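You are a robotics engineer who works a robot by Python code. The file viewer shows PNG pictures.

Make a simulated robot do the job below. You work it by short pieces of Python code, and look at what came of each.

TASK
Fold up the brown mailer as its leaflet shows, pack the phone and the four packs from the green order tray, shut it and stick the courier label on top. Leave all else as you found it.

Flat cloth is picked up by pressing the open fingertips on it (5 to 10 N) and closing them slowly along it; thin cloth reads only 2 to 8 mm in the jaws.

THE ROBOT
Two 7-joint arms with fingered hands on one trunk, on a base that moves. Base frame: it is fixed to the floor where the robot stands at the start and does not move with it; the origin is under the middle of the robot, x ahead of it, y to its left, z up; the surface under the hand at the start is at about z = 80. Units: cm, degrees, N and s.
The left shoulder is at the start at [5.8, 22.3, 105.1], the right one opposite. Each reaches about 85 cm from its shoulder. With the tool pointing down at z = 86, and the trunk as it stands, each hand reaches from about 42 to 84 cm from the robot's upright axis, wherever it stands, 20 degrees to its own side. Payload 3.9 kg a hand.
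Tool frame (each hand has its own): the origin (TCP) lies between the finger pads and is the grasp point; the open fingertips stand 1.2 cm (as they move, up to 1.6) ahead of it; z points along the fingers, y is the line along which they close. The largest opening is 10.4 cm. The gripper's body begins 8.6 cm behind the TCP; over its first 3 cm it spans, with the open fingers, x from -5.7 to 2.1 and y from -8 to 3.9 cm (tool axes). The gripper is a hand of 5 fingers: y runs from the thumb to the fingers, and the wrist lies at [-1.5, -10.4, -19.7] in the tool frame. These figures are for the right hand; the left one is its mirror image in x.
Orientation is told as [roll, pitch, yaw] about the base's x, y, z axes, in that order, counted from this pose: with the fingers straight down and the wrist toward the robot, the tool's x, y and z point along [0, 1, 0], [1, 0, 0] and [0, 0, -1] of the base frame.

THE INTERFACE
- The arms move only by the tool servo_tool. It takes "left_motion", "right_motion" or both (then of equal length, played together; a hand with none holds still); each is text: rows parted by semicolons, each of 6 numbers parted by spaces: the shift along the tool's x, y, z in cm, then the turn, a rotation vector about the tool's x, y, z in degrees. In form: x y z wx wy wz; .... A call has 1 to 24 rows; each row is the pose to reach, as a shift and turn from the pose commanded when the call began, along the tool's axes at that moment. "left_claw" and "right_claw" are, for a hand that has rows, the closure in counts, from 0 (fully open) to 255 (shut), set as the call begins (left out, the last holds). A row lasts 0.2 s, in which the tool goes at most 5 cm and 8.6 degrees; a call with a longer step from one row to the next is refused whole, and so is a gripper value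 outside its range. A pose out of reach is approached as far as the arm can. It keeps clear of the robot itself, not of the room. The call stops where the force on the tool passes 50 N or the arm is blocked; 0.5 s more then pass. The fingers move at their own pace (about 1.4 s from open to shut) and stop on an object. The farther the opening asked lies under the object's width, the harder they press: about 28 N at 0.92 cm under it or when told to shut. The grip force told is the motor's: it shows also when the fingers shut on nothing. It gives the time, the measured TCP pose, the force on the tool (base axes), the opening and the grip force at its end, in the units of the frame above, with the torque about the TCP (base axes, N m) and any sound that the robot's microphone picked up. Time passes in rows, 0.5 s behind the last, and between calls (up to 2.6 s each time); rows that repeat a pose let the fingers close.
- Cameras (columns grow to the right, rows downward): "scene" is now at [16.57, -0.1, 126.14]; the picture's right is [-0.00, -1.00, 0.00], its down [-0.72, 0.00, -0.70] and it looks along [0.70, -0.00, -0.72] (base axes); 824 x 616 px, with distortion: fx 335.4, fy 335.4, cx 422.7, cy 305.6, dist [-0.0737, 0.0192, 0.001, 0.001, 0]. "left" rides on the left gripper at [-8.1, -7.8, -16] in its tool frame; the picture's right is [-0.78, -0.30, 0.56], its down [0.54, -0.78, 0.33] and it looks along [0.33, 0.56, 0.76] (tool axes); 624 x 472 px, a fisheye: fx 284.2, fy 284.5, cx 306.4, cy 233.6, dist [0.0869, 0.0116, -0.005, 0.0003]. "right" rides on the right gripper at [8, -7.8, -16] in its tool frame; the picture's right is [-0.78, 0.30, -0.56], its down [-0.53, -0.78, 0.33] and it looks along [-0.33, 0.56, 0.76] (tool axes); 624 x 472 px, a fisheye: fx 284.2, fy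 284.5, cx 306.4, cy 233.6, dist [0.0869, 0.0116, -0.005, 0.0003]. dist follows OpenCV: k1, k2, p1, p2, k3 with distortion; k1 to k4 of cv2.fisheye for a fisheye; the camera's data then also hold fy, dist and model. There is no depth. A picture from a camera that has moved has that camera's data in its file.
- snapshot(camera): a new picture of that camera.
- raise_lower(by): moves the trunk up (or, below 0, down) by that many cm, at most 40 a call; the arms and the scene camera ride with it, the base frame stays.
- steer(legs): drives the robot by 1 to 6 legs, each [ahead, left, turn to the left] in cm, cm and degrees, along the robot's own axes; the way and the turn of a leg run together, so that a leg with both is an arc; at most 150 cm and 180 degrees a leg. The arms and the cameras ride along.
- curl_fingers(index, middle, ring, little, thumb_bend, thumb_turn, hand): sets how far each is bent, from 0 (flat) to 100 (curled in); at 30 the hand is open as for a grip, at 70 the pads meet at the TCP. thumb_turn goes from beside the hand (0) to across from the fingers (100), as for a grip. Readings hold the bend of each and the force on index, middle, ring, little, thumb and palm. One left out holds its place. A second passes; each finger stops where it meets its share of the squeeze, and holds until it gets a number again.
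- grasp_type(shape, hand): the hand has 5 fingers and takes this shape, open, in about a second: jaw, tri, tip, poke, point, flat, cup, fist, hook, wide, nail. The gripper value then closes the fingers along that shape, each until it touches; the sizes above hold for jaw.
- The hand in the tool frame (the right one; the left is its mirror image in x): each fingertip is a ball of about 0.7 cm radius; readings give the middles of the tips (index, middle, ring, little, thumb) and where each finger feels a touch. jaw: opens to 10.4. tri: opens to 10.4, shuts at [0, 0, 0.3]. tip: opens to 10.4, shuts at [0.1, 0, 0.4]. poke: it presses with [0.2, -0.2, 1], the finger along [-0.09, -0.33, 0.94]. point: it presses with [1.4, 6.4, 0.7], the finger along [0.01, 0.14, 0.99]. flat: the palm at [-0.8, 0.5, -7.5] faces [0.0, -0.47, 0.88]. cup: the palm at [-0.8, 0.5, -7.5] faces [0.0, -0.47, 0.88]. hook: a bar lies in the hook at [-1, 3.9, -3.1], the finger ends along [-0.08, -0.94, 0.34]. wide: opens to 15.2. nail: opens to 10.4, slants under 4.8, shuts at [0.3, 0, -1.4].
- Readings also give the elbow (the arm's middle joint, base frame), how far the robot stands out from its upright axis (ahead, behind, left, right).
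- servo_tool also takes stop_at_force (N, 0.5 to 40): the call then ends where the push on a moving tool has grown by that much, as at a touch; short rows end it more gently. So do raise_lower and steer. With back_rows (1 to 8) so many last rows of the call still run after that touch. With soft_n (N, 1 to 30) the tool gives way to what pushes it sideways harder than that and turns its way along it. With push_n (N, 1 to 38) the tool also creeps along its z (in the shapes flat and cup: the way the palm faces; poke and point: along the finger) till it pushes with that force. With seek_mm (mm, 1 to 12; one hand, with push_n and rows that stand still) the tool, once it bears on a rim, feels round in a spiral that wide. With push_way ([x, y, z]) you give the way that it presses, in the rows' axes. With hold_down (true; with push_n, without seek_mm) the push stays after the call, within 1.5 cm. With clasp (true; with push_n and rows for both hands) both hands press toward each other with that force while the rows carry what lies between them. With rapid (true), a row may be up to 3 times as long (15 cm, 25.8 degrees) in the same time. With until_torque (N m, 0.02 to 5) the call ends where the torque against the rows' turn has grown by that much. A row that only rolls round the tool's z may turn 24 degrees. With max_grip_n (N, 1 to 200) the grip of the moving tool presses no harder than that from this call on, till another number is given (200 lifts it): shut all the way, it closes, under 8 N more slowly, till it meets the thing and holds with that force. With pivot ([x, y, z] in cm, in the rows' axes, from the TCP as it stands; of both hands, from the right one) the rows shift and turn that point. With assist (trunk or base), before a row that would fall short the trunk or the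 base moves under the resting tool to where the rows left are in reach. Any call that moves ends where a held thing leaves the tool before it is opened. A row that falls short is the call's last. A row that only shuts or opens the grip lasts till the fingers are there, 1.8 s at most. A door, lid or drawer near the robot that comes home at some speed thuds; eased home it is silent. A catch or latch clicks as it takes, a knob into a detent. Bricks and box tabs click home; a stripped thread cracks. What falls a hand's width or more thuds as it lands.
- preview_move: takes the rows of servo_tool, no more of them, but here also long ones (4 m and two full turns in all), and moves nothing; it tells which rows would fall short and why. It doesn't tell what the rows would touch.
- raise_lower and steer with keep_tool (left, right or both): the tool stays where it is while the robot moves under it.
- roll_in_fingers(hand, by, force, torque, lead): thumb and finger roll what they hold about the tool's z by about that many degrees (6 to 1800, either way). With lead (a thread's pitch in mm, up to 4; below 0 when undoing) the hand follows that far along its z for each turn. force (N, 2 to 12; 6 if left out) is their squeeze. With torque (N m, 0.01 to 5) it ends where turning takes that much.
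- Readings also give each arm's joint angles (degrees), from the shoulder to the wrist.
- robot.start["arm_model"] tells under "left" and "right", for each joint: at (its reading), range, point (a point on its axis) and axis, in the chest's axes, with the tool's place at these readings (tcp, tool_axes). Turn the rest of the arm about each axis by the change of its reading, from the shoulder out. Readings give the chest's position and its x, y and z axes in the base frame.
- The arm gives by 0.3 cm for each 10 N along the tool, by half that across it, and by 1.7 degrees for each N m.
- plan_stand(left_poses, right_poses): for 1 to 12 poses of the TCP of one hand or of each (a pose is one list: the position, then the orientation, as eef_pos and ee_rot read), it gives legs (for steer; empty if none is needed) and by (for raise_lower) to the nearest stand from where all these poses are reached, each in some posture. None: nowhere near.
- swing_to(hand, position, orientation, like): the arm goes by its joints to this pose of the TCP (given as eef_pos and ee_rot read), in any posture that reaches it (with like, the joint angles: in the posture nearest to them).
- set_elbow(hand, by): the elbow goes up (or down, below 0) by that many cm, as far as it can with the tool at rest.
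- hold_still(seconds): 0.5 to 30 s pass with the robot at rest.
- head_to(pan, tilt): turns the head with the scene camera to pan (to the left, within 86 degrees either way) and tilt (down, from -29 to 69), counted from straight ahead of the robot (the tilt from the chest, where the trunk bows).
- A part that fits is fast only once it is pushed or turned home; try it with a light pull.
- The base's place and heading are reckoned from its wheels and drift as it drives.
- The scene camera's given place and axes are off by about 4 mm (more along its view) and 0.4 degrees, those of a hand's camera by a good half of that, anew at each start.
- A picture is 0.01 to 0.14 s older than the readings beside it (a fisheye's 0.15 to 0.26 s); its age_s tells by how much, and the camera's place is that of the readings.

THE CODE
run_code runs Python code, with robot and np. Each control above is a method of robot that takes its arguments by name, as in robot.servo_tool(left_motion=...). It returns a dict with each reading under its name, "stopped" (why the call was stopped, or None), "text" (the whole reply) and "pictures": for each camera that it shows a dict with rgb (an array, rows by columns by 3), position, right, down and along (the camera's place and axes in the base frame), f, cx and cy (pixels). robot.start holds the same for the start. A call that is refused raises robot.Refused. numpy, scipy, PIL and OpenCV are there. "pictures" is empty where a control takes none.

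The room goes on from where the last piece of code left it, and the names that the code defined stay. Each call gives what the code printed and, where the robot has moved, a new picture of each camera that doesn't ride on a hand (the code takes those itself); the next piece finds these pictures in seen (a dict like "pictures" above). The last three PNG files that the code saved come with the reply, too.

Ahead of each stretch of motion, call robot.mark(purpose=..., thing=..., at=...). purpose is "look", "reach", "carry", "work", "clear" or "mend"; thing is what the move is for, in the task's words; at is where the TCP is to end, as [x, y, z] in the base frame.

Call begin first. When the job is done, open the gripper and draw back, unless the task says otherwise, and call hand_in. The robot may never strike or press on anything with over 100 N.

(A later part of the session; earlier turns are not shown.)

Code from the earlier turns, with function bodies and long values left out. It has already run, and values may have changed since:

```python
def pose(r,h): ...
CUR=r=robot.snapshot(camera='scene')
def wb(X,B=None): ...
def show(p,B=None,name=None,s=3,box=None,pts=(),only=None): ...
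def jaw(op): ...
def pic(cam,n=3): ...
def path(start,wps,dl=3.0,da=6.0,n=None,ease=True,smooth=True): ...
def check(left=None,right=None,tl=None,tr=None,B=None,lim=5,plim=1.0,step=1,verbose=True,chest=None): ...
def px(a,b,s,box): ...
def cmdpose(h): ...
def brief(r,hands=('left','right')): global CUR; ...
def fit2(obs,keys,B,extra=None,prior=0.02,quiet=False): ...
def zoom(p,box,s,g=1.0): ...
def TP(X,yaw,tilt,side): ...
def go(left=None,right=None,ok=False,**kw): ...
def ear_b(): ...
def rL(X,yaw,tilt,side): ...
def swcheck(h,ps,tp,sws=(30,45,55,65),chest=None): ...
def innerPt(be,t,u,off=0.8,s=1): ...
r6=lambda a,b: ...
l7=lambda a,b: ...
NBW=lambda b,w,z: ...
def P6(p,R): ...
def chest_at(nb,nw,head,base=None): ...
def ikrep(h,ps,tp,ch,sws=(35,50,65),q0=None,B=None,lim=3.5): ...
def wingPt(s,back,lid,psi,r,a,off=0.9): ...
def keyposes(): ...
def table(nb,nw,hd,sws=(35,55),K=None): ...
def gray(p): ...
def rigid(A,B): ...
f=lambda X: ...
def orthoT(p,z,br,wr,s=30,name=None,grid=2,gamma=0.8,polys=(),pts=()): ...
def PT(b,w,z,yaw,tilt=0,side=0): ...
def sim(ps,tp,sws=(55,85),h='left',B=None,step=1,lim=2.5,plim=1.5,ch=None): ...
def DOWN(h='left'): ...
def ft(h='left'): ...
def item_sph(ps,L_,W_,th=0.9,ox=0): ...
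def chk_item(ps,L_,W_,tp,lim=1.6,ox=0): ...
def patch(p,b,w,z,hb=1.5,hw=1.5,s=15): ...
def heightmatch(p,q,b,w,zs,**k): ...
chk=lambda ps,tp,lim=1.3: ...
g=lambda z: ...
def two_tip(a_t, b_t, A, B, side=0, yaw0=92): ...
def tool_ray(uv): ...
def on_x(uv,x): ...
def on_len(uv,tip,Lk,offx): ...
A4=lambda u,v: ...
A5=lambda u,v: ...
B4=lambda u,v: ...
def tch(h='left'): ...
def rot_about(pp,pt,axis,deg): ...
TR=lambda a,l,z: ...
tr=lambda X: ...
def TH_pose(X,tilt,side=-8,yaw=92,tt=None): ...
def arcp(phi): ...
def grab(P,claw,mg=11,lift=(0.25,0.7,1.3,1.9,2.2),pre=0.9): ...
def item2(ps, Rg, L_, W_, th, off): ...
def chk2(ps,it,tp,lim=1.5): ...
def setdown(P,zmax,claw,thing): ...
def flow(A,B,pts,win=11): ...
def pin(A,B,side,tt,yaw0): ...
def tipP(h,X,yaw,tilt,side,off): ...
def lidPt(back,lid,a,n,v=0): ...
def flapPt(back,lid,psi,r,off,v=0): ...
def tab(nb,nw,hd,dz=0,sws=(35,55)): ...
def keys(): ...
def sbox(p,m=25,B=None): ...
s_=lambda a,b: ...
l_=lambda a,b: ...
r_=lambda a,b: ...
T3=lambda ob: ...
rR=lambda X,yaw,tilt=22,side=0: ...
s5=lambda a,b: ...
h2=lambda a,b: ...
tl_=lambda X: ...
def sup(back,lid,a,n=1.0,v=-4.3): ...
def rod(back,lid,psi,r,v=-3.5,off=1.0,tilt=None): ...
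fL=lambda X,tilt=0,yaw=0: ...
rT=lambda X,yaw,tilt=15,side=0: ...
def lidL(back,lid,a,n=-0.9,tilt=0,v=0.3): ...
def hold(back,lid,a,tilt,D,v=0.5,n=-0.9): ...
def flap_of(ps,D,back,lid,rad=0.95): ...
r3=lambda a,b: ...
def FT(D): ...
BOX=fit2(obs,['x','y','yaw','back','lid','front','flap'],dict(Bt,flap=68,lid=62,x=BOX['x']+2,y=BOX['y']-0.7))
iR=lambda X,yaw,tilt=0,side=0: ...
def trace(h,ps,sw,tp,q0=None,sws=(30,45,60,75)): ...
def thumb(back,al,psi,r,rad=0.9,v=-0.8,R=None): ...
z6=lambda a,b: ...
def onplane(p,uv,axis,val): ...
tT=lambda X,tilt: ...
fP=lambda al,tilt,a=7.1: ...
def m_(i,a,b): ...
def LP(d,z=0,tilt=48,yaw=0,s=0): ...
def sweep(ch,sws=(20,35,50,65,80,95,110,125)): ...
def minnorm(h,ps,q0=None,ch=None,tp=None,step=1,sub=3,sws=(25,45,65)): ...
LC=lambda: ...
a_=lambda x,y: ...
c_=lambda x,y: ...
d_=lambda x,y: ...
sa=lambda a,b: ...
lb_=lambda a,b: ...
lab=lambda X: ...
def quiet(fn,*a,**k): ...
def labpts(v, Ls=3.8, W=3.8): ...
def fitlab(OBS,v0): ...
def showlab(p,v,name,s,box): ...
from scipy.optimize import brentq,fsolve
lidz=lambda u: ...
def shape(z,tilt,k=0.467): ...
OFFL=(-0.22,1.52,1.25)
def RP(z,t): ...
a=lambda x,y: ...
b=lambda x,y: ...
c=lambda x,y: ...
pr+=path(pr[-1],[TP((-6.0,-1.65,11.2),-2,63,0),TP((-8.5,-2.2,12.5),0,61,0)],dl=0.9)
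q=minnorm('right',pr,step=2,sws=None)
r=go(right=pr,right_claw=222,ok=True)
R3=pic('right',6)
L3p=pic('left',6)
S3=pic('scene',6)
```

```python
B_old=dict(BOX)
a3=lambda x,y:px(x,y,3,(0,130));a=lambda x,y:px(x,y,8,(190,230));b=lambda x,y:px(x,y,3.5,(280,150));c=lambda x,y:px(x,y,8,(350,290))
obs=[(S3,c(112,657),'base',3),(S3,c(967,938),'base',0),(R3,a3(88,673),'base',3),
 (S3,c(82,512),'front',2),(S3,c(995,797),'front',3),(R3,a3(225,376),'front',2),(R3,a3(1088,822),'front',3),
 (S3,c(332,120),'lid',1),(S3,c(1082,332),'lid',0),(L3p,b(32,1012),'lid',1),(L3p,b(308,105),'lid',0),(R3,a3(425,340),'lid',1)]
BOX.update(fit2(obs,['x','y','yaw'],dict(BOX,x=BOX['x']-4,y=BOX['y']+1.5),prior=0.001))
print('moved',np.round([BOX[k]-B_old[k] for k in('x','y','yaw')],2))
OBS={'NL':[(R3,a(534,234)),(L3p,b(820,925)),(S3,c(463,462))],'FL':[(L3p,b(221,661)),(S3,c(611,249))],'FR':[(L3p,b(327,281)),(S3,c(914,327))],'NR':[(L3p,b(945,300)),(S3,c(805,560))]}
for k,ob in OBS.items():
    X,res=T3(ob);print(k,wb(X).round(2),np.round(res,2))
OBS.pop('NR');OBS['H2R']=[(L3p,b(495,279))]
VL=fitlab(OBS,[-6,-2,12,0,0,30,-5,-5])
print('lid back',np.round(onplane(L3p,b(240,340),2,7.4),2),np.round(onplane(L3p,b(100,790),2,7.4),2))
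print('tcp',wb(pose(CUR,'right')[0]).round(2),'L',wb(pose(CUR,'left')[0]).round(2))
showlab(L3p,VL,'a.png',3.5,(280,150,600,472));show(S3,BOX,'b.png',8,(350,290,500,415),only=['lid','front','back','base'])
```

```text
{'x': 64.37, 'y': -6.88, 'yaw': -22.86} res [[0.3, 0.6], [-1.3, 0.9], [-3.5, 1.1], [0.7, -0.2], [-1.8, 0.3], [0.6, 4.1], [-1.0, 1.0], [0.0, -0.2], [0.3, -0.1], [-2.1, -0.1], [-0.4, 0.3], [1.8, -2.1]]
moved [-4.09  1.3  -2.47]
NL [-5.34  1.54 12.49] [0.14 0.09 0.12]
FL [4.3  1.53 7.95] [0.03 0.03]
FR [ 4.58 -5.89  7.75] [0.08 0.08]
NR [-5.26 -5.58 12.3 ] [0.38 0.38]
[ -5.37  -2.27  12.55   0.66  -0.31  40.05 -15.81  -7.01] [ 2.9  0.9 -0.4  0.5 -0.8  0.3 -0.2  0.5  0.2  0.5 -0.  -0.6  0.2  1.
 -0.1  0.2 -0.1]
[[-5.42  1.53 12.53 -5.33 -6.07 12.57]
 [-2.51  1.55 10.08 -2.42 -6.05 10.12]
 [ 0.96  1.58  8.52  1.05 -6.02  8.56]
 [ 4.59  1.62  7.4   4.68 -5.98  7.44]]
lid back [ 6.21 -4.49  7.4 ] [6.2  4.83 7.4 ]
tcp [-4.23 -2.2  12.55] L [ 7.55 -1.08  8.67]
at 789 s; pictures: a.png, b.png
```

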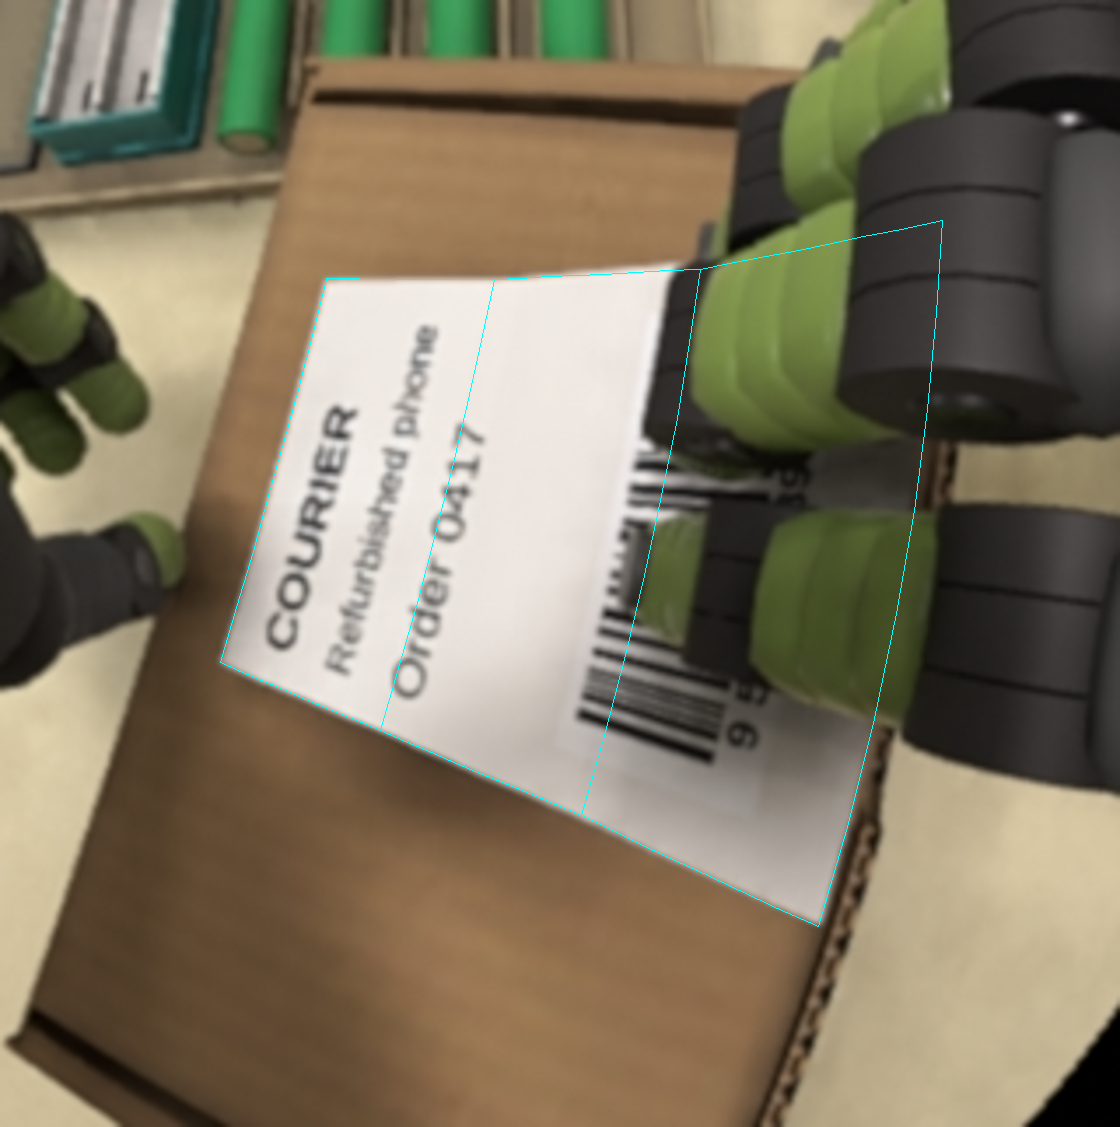

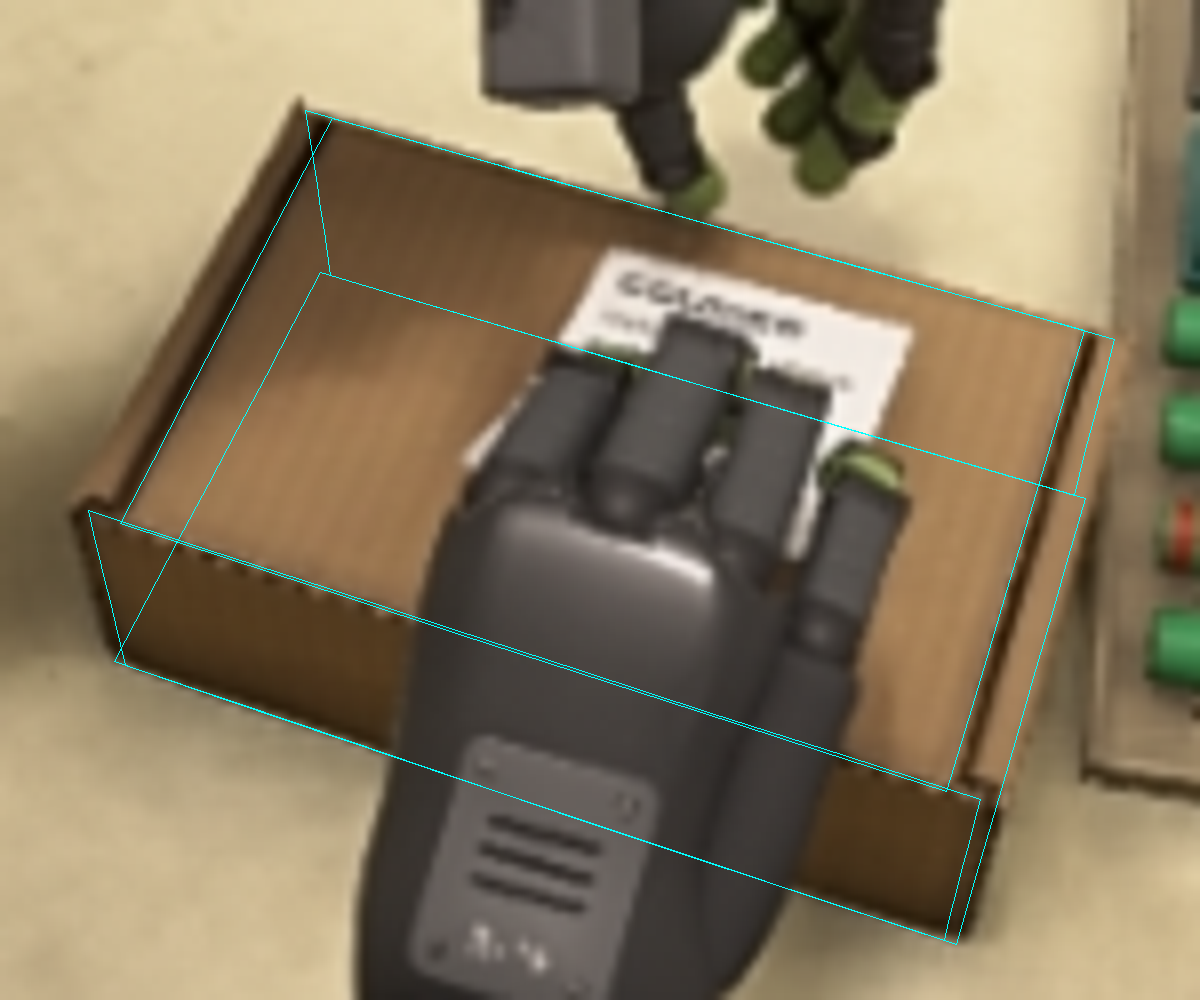

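```python
p0=cmdpose('right')
PU=TP((-3.0,-2.05,14.8),1.5,69,0)
pr=[p0,p0]+path(p0,[TP((-3.7,-2.15,13.6),2,65,0),PU],n=8)
minnorm('right',pr,step=3,sws=None);check(right=pr,B=BOX,plim=1.2,lim=2.5,step=3)
robot.mark(purpose='mend',thing='courier label',at=PU[0].round(1).tolist())
r=go(right=pr,right_claw=255,max_grip_n=8,ok=True);brief(r,['left'])
R3=pic('right',5);L3p=pic('left',5);S3=pic('scene',5)
zoom(S3,(350,290,500,415),8).save('a.png');zoom(R3,(0,130,400,472),3).save('b.png');zoom(L3p,(280,150,600,472),3.5).save('c.png')
```

```text
0 [25, 7, -83, 107, -75, -97, 78] step 0 sw 32 d 41 {} [] 
3 [25, 7, -84, 106, -76, -98, 78] step 1 sw 32 d 41 {} [] 
6 [27, 7, -84, 105, -79, -98, 79] step 1 sw 34 d 42 {} [] 
9 [28, 7, -85, 104, -81, -98, 79] step 0 sw 36 d 42 {} [] 
0  r:[59.6 -7.3 92.6] {}{} pair 5.2
3  r:[59.8 -7.3 92.9] {}{} pair 4.9
6  r:[60.3 -7.5 93.9] {}{} pair 4.1
9  r:[60.8 -7.6 94.8] {}{} pair 3.3
t 791.3 stopped: None
right [60.8, -7.58, 94.72] [-1.2, -69.0, -20.3] F [-0.5, 0.2, -0.2] op 0.0 g 8.2 ff [3.5, 2.1, 0.1, 0.1, 4.8, 0.1] q [27, 7, -84, 104, -81, -98, 78] sw 35 {}
  > left_touch: [-, -, -, -, [-0.35, -1.92, 1.27]]
  > right_touch: [[0.61, 0.03, 0.31], [-0.95, -0.01, 0.3], -, -, [-0.03, -0.04, 0.36]]
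t 791.3 stopped: None
left [71.14, -10.86, 88.62] [0.2, 0.0, -70.6] F [-0.3, 0.0, 3.0] op 1.59 g 0.1 ff [0.0, 0.1, 0.1, 0.0, 2.8, 0.0] q [57, 22, -58, 89, 62, -68, -9] sw 56 {}
  > left_touch: [-, -, -, -, [-0.35, -1.92, 1.27]]
  > right_touch: [[0.61, 0.03, 0.31], [-0.95, -0.01, 0.3], -, -, [-0.03, -0.04, 0.36]]
at 791 s; pictures: scene, a.png, b.png, c.png
```

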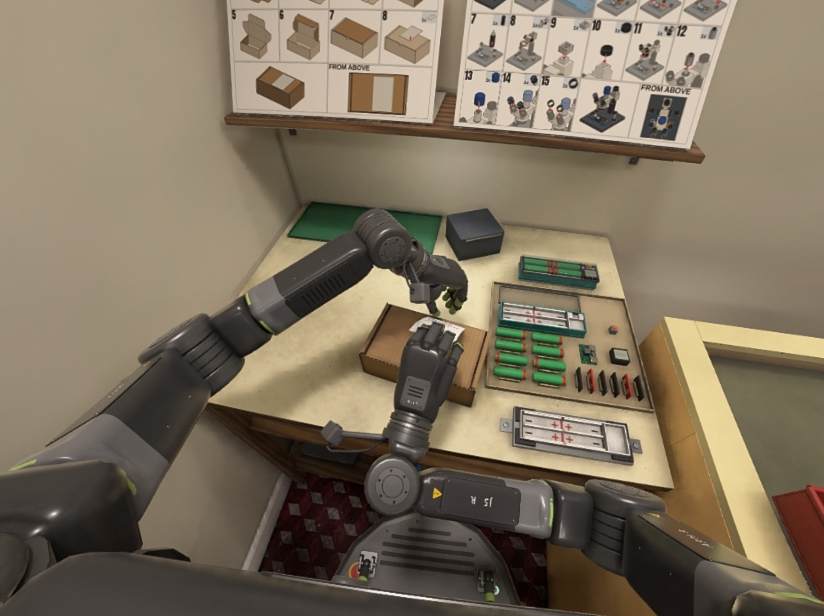

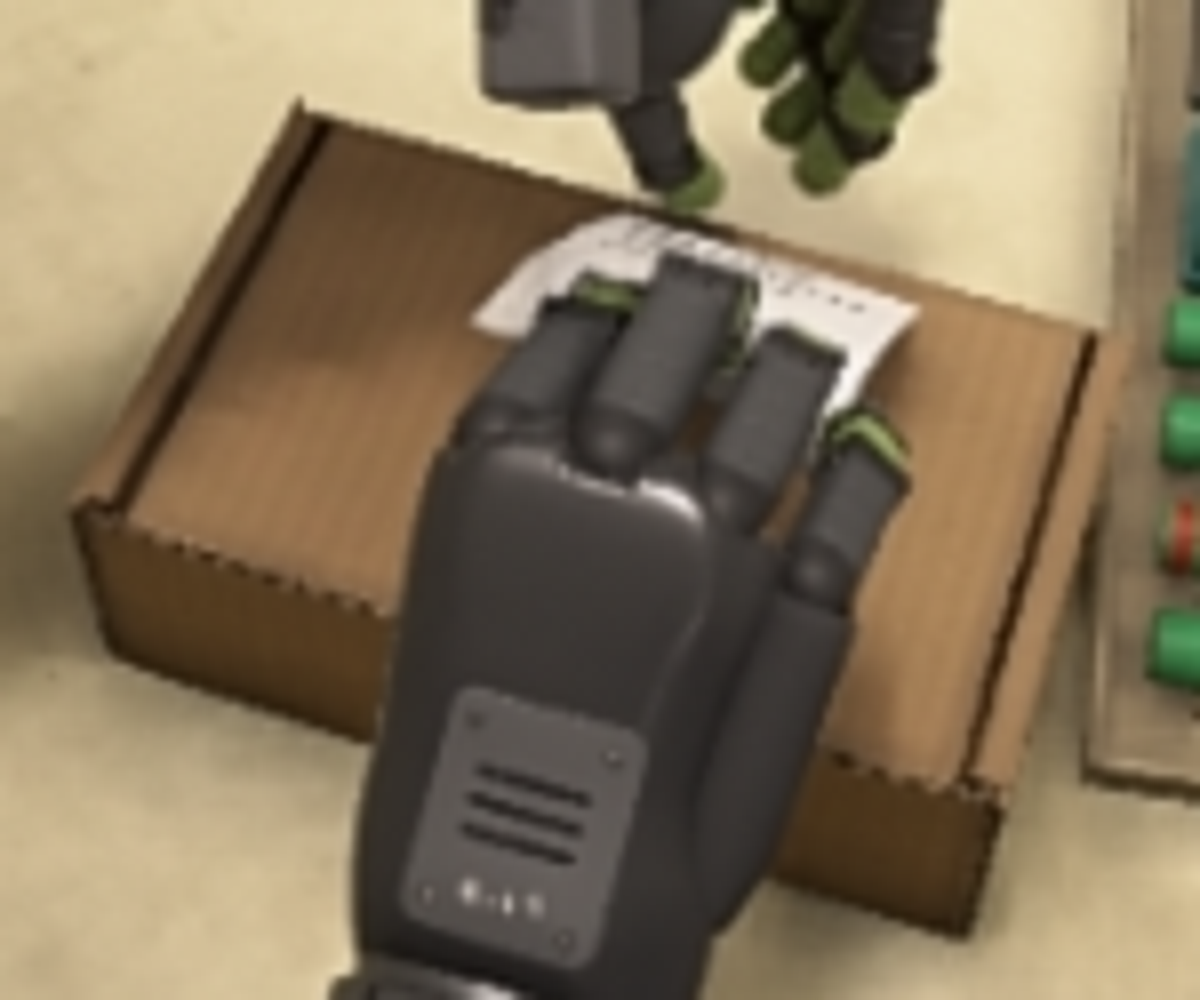

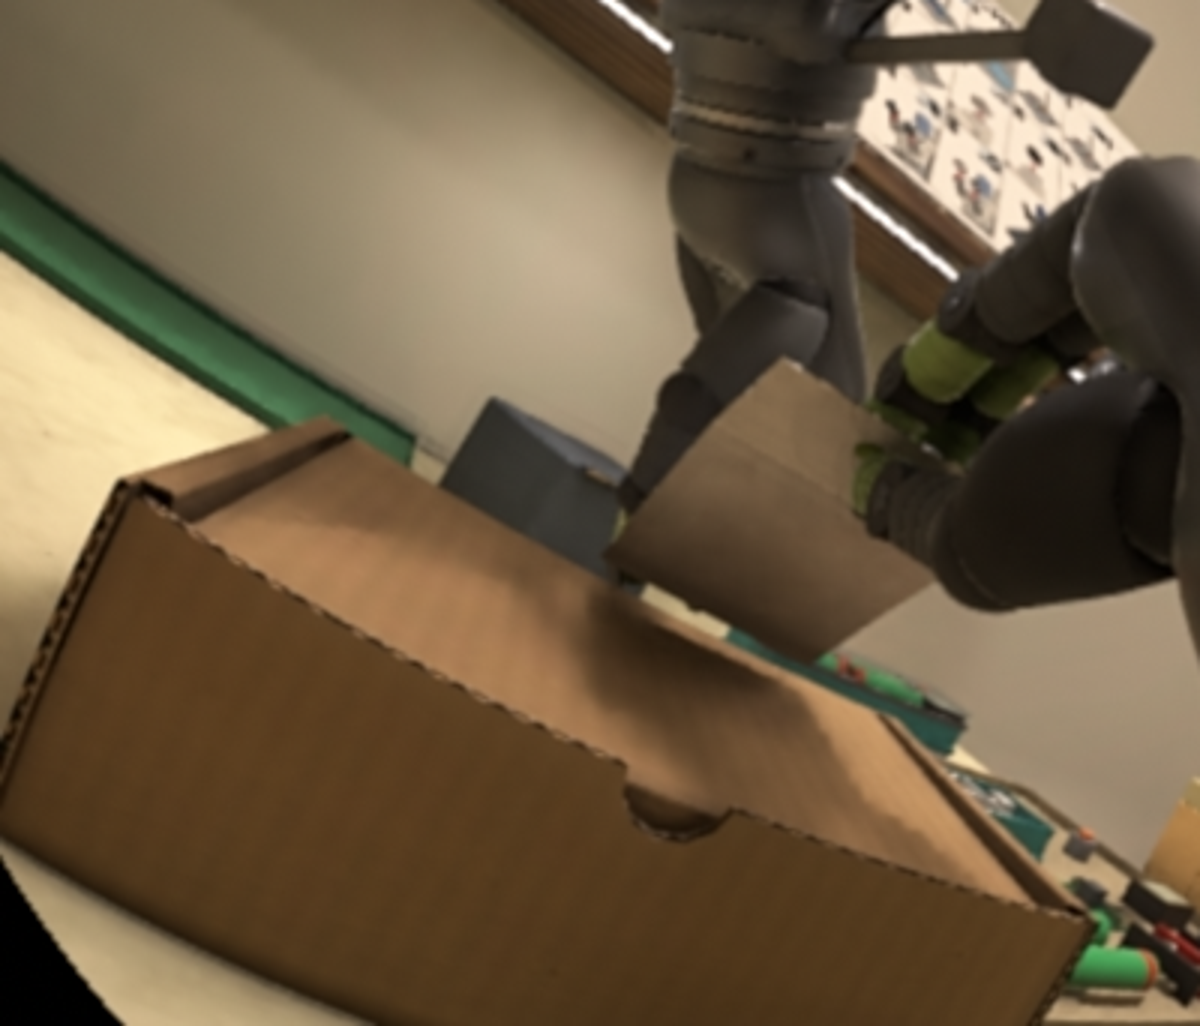

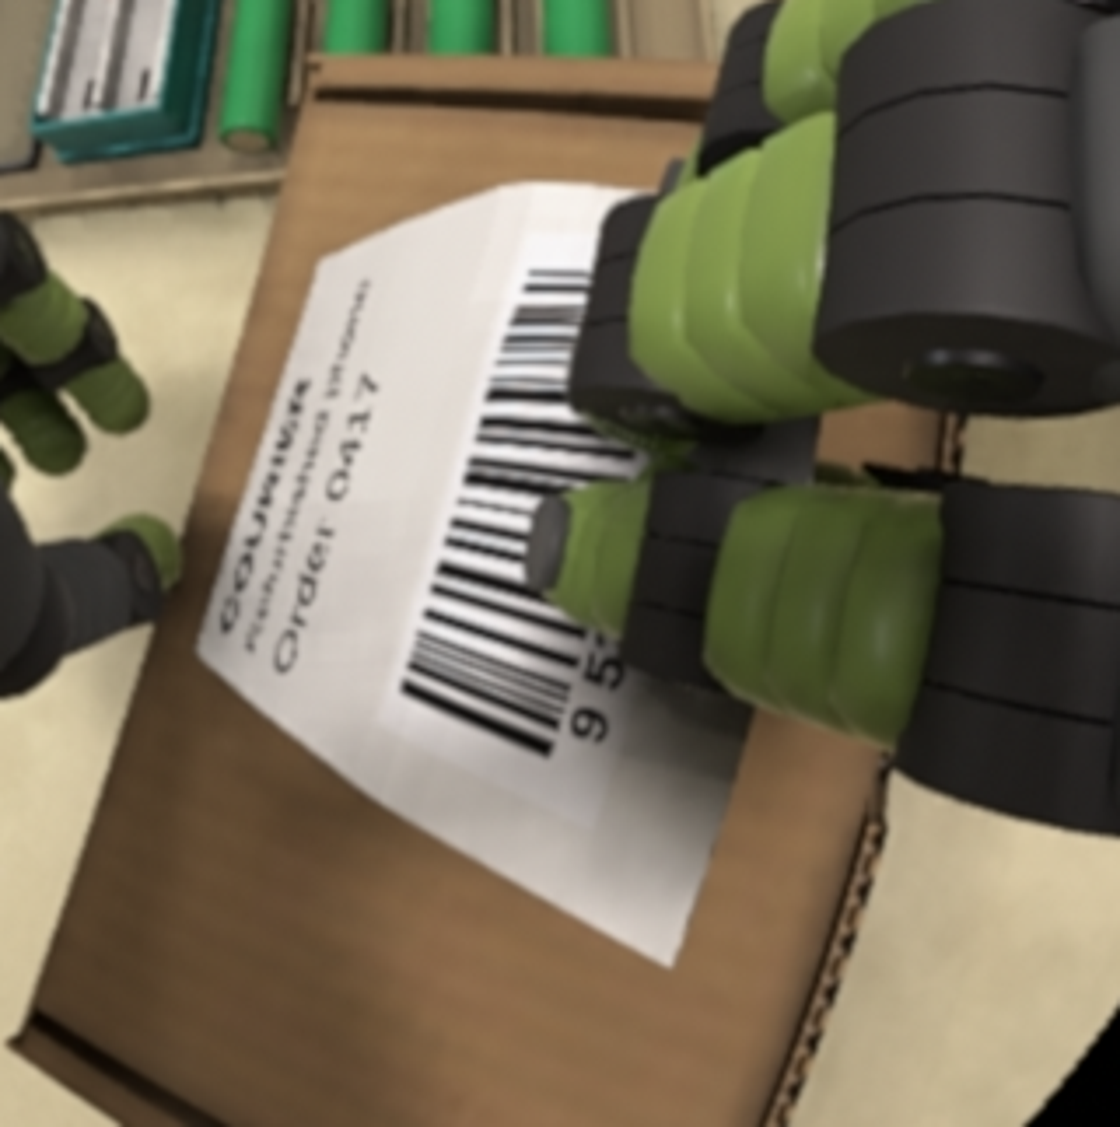

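```python
OBS={'NL':[(R3,a3(784,357)),(L3p,b(672,968)),(S3,c(470,321))],'FL':[(R3,a3(606,554)),(L3p,b(196,652))],'FR':[(R3,a3(812,664)),(L3p,b(318,262)),(S3,c(921,307))],'H1L':[(R3,a3(716,418)),(L3p,b(372,800))],'H1R':[(L3p,b(510,183))]}
for k,ob in OBS.items():
    if len(ob)>1: X,res=T3(ob);print(k,wb(X).round(2),np.round(res,2),wb(T3(ob[:2])[0]).round(2))
VL=fitlab(OBS,[-4,-2,15,0,0,25,12,4])
print('tcp',wb(pose(CUR,'right')[0]).round(2),'cmd',wb(cmdpose('right')[0]).round(2),CUR['right_ee_rot'])
print([np.round(x,2) for x in shape(14.72,69)])
showlab(L3p,VL,'a.png',3.5,(280,150,600,472));showlab(R3,VL,'b.png',7,(190,230,350,365))
```

```text
NL [-3.82  1.79 15.33] [0.11 0.11 0.06] [-3.87  1.82 15.29]
FL [4.68 1.57 8.65] [0.08 0.08] [4.68 1.57 8.65]
FR [ 4.7  -5.88  8.51] [0.14 0.11 0.13] [ 4.57 -5.77  8.58]
H1L [-0.5   1.74 13.61] [0.11 0.11] [-0.5   1.74 13.61]
[-3.86 -2.06 15.25  0.14 -0.07 26.85 -4.05 42.7 ] [ 1.8  2.6 -0.7  0.1 -0.1  0.9 -1.4  0.4 -0.1  4.4  1.5  0.3 -1.2 -0.2
 -0.9  0.   0.4  2.  -1.4  2.2  6.5 -6.6  1.9]
[[-3.87  1.74 15.24 -3.85 -5.86 15.25]
 [-0.48  1.75 13.52 -0.46 -5.85 13.53]
 [ 3.02  1.75 12.05  3.04 -5.85 12.06]
 [ 4.6   1.75  8.59  4.61 -5.85  8.6 ]]
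tcp [-3.02 -2.03 14.72] cmd [-3.02 -2.03 14.72] [-1.2, -69.0, -20.3]
[array([ 2.05, 13.87]), array([ 5.09, 11.59]), array([8.  , 9.14]), np.float64(36.97), np.float64(40.08)]
at 791 s; pictures: a.png, b.png
```

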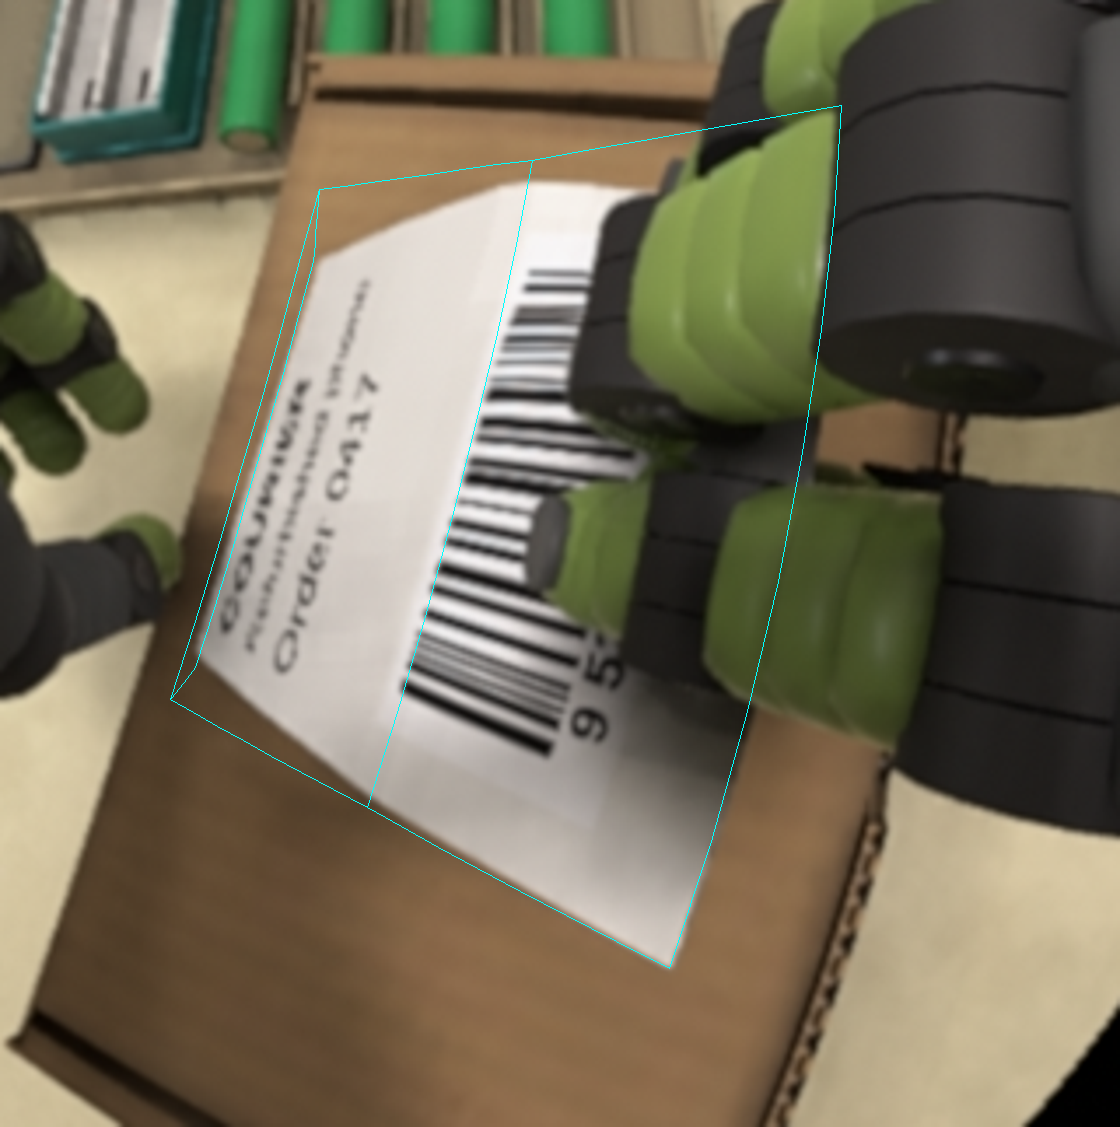

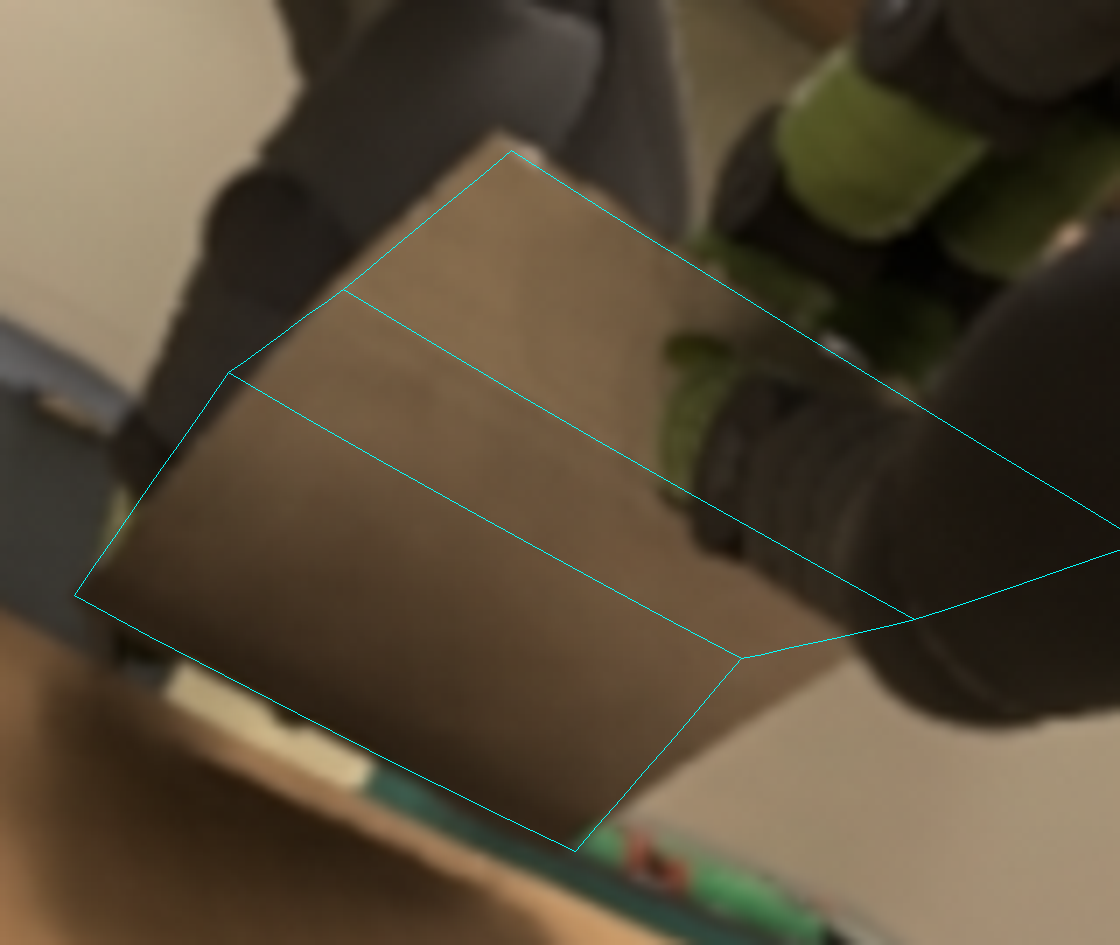

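```python
def shape(z,tilt,k=0.40,L=3.68,L1=2.77):
    s1=96-tilt;h1=np.array([L1*np.cos(np.radians(s1)),z-L1*np.sin(np.radians(s1))+0.07])
    def conf(Rr):
        s2,s3=s1+5,s1+5
        for _ in range(80):
            c2,c3=np.cos(np.radians([s2,s3]))
            t1=(L*c2/2+L*c2+L*c3/2-Rr*L*(c2+c3))/k;t2=(L*c3/2-Rr*L*c3)/k
            s2=.5*s2+.5*(s1+t1);s3=.5*s3+.5*(s1+t1+t2)
        h2_=h1+L*np.array([np.cos(np.radians(s2)),-np.sin(np.radians(s2))]);e=h2_+L*np.array([np.cos(np.radians(s3)),-np.sin(np.radians(s3))])
        return h2_,e,s2,s3
    h2_,e,s2,s3=conf(0)
    if e[1]<lidz(5.8): h2_,e,s2,s3=conf(brentq(lambda Rr:conf(Rr)[1][1]-lidz(5.8),0,4))
    return h1,h2_,e,s2,s3
print([np.round(x,2) for x in shape(14.72,69)],'measured 7.72, 8.58')
UF=5.8;VR=-1.88
def RP(z,t): return TP((UF-shape(z,t)[2][0]+0.08,VR,z),2.3,t,0)
R_a=RP(14.0,69);print(wb(R_a[0]).round(2))
LYW=-47.7
p,R=cmdpose('left');print('L tip',wb(p+R@(np.array(OFFL)*[-1,1,1])).round(2))
pl=path(cmdpose('left'),[tipP('left',(8.5,-2.2,10.2),LYW,0,0,OFFL),tipP('left',(6.8,-1.5,13.0),LYW,0,0,OFFL)],n=9)
pr=[cmdpose('right')]*3+path(cmdpose('right'),[R_a],n=6)
minnorm('left',pl,step=4,sws=None);minnorm('right',pr,step=4,sws=None);check(left=pl,right=pr,plim=0,lim=2.5,step=2)
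robot.mark(purpose='mend',thing='courier label',at=RP(10,64)[0].round(1).tolist())
r=go(left=pl,right=pr)
R3=pic('right',5);L3p=pic('left',5);S3=pic('scene',5)
zoom(S3,(350,290,500,415),8).save('a.png');zoom(R3,(0,130,400,472),3).save('b.png');zoom(L3p,(280,150,600,472),3.5).save('c.png')
print('tcp',wb(pose(CUR,'right')[0]).round(2))
```

```text
[array([ 2.47, 13.53]), array([ 5.26, 11.13]), array([7.9 , 8.57]), np.float64(40.76), np.float64(44.06)] measured 7.72, 8.58
[-2.02 -1.88 14.  ]
L tip [ 8.98 -2.01  7.22]
0 [57, 22, -58, 89, 62, -68, -9] step 0 sw 56 d 48 {} [] 
4 [59, 23, -56, 92, 64, -71, -7] step 1 sw 56 d 47 {} [] 
8 [60, 25, -55, 96, 65, -74, -4] step 1 sw 56 d 45 {} [] 
0 [27, 7, -84, 104, -81, -97, 79] step 0 sw 35 d 42 {} [] 
4 [27, 7, -84, 103, -80, -97, 79] step 0 sw 36 d 42 {} [] 
8 [28, 8, -84, 102, -80, -96, 81] step 0 sw 36 d 43 {} [] 
0  l:[ 71.1 -10.9  89. ] {} r:[60.8 -7.6 94.7] {} pair 4.0
2  l:[ 70.9 -10.9  90.3] {} r:[60.8 -7.6 94.7] {} pair 5.3
4  l:[ 70.5 -10.8  92. ] {} r:[61.1 -7.7 94.5] {} pair 5.7
6  l:[ 69.8 -10.1  93.4] {} r:[61.5 -7.8 94.2] {} pair 5.0
8  l:[69.3 -9.5 94.2] {} r:[61.8 -7.8 94. ] {} pair 4.5
t 793.5 stopped: None
left [69.41, -9.51, 94.2] [-0.2, 0.2, -70.0] F [-0.4, -0.2, -0.1] op 1.54 g 0.1 ff [0.1, 0.1, 0.1, 0.1, 0.1, 0.0] q [60, 25, -55, 97, 65, -74, -4] sw 56 {}
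right [61.76, -7.85, 93.95] [0.3, -69.1, -21.1] F [-0.1, 0.4, -0.6] op 0.0 g 7.9 ff [3.4, 2.1, 0.0, 0.1, 4.9, 0.0] q [28, 8, -84, 102, -80, -96, 81] sw 36 {}
  > right_touch: [[0.62, 0.09, 0.29], [-1.02, 0.0, 0.29], -, -, [-0.03, 0.01, 0.36]]
tcp [-2.03 -1.91 13.95]
at 793 s; pictures: scene, a.png, b.png, c.png
```

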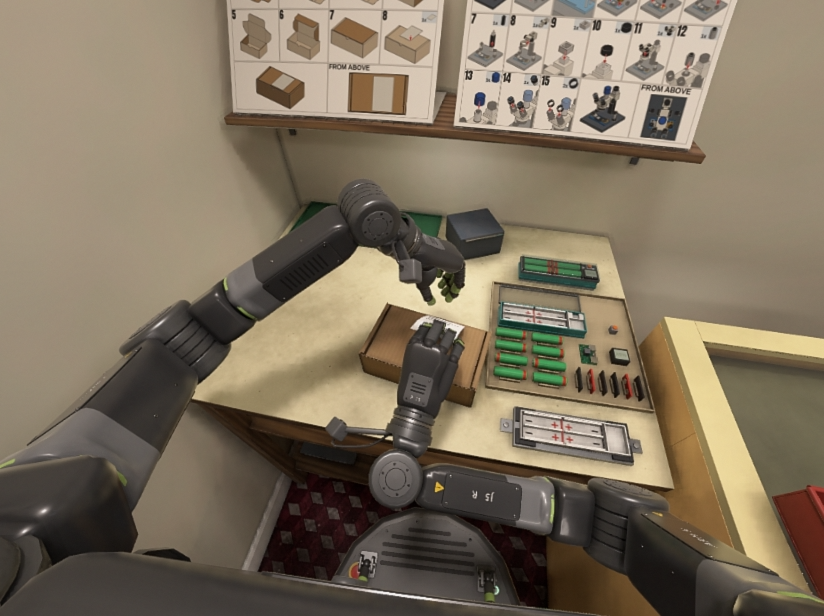

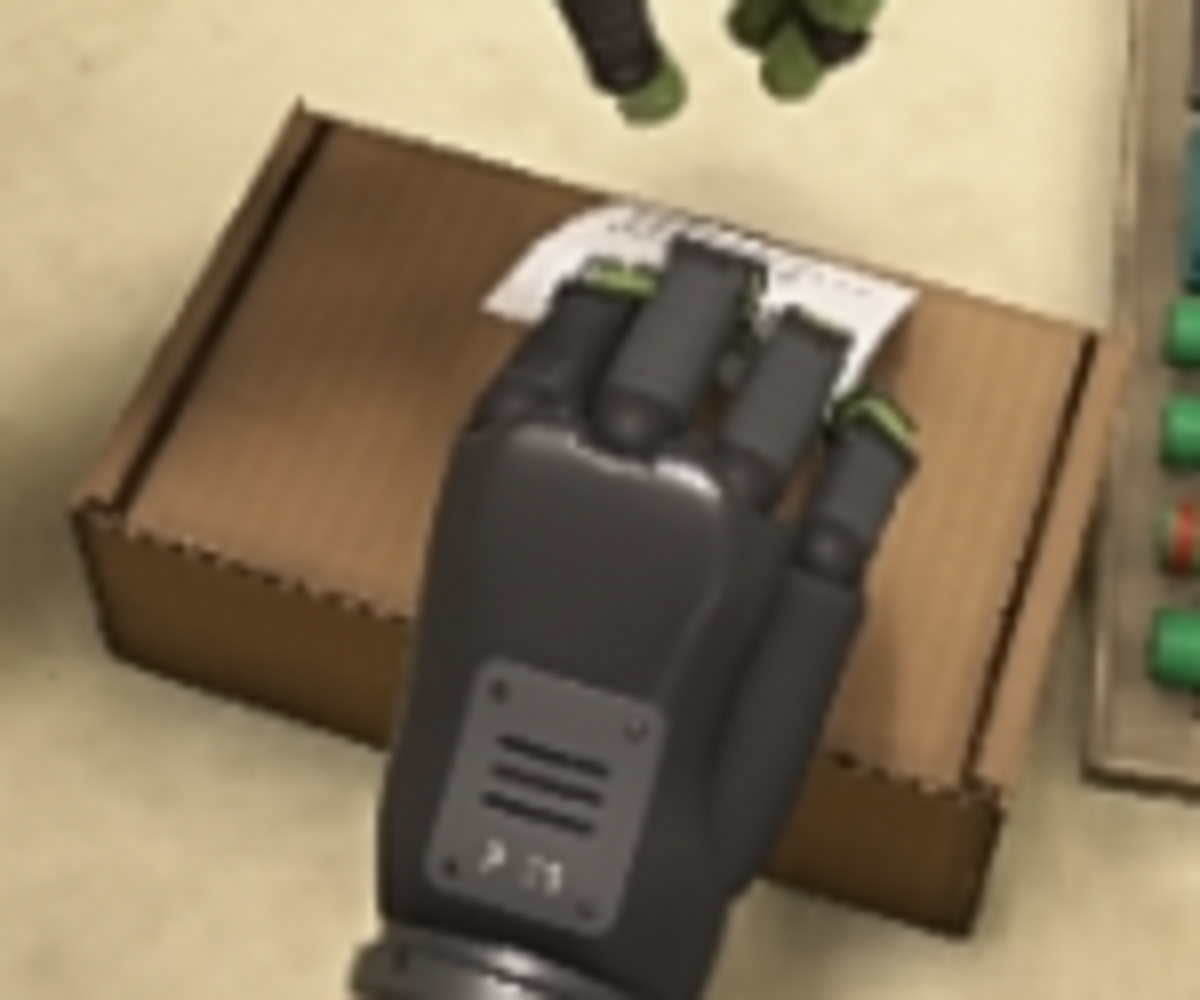

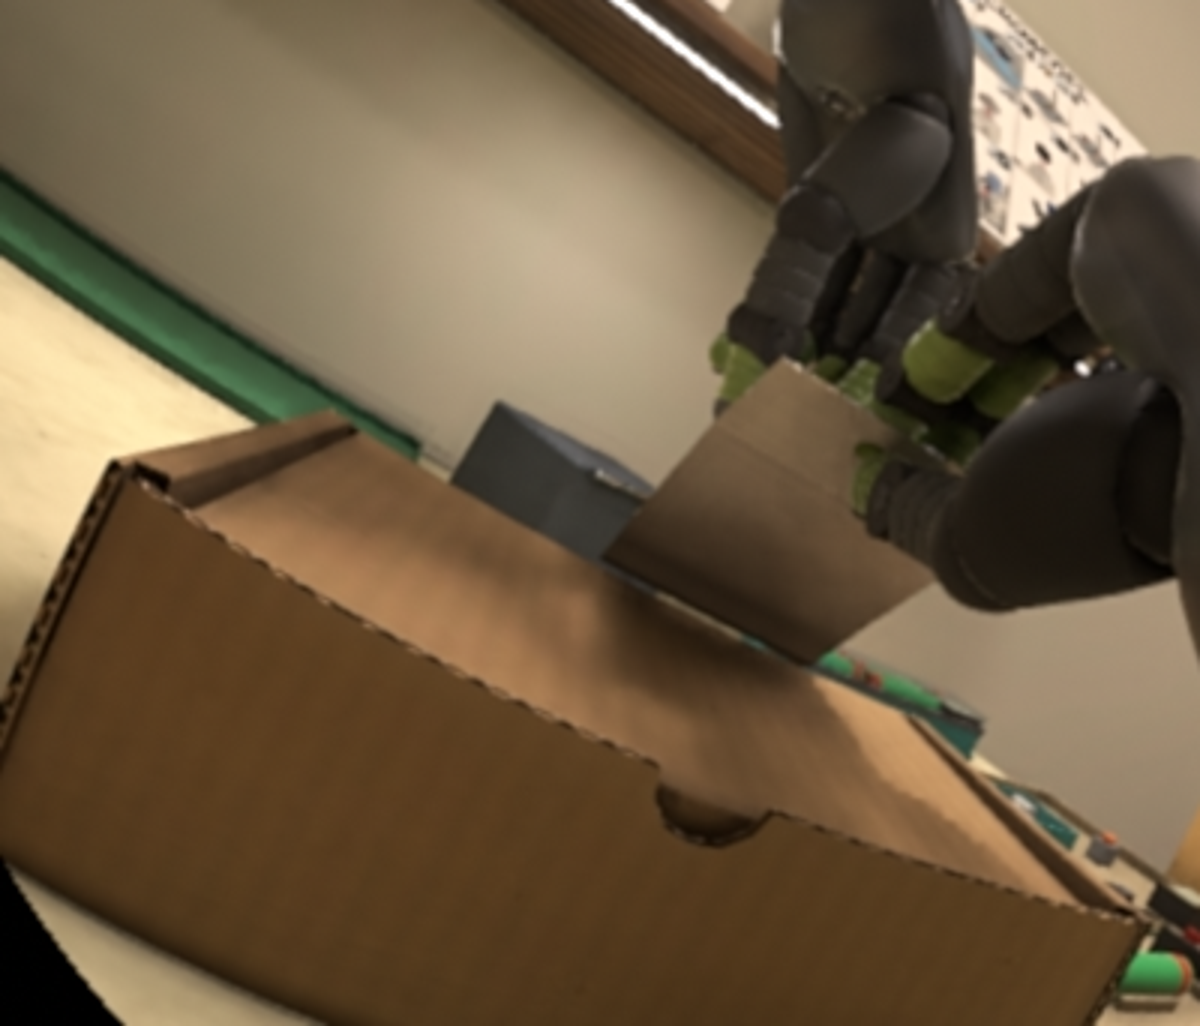

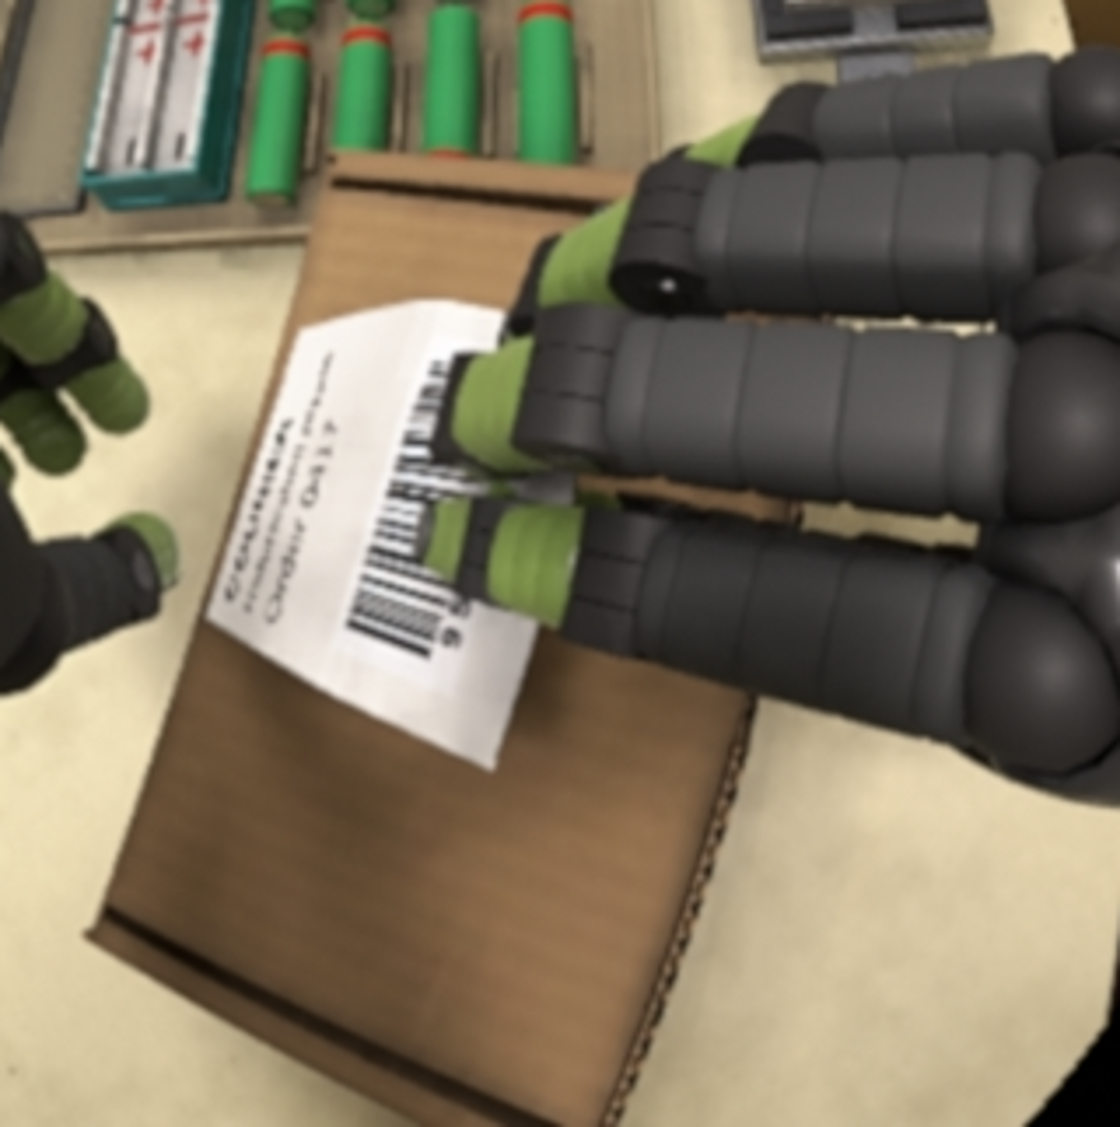

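```python
OBS={'NL':[(R3,a3(784,357)),(L3p,b(495,771)),(S3,c(482,309))],'FL':[(R3,a3(603,556)),(L3p,b(207,617))],'FR':[(R3,a3(810,666)),(L3p,b(300,329)),(S3,c(920,291))],'lidBL':[(R3,a3(357,431)),(L3p,b(105,914)),(S3,c(332,120))],'lidBR':[(L3p,b(328,189)),(S3,c(1082,332))]}
for k,ob in OBS.items():
    X,res=T3(ob);print(k,wb(X).round(2),np.round(res,2),wb(T3(ob[:2])[0]).round(2))
print('lid back',np.round(onplane(L3p,b(290,322),2,7.4),2),np.round(onplane(L3p,b(194,640),2,7.4),2))
R_z=RP(9.9,62);print([np.round(x,2) for x in shape(9.9,62)],wb(R_z[0]).round(2))
pr=path(cmdpose('right'),[RP(13.5,69),RP(12.6,69),RP(11.5,67.5),RP(10.6,65),R_z],n=12)
q=minnorm('right',pr,step=4,sws=None)
for end in [TP((-8.5,-1.9,11.5),2.3,55,0),TP((-8.5,-1.9,12),2.3,45,0)]:
    pr2=path(R_z,[end],dl=1);minnorm('right',pr2,q0=q,step=3,sws=None)
```

```text
NL [-2.86  2.04 14.5 ] [0.15 0.07 0.13] [-2.91  2.1  14.5 ]
FL [5.91 2.03 7.73] [0.08 0.08] [5.91 2.03 7.73]
FR [ 5.97 -5.6   7.5 ] [0.23 0.12 0.12] [ 5.9  -5.51  7.57]
lidBL [6.2  9.99 7.26] [0.05 0.14 0.18] [ 6.14 10.07  7.28]
lidBR [ 6.3  -9.68  7.26] [0.02 0.02] [ 6.3  -9.68  7.26]
lid back [ 6.26 -5.83  7.4 ] [6.2  2.64 7.4 ]
[array([2.3 , 8.42]), array([5.85, 7.45]), array([9.53, 7.37]), np.float64(15.28), np.float64(1.23)] [-3.65 -1.88  9.9 ]
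0 [28, 8, -84, 102, -80, -96, 82] step 1 sw 36 d 43 {} [] 
4 [26, 7, -85, 100, -81, -97, 83] step 1 sw 35 d 44 {} [] 
8 [25, 7, -84, 100, -78, -97, 83] step 1 sw 33 d 43 {} [] 
11 [24, 7, -84, 101, -76, -96, 83] step 1 sw 32 d 43 {} [] 
0 [24, 7, -84, 102, -76, -97, 82] step 1 sw 31 d 43 {} [] 
3 [22, 5, -84, 106, -76, -99, 77] step 2 sw 27 d 41 {} [] 
6 [20, 4, -85, 109, -75, -101, 73] step 1 sw 24 d 40 {} [] 
0 [24, 7, -83, 103, -75, -97, 81] step 2 sw 31 d 43 {} [] 
3 [22, 5, -82, 110, -70, -99, 73] step 3 sw 26 d 39 {} [] 
6 [20, 2, -80, 115, -67, -103, 66] step 2 sw 22 d 37 {} []
at 793 s; pictures: none, as the robot has not moved
```

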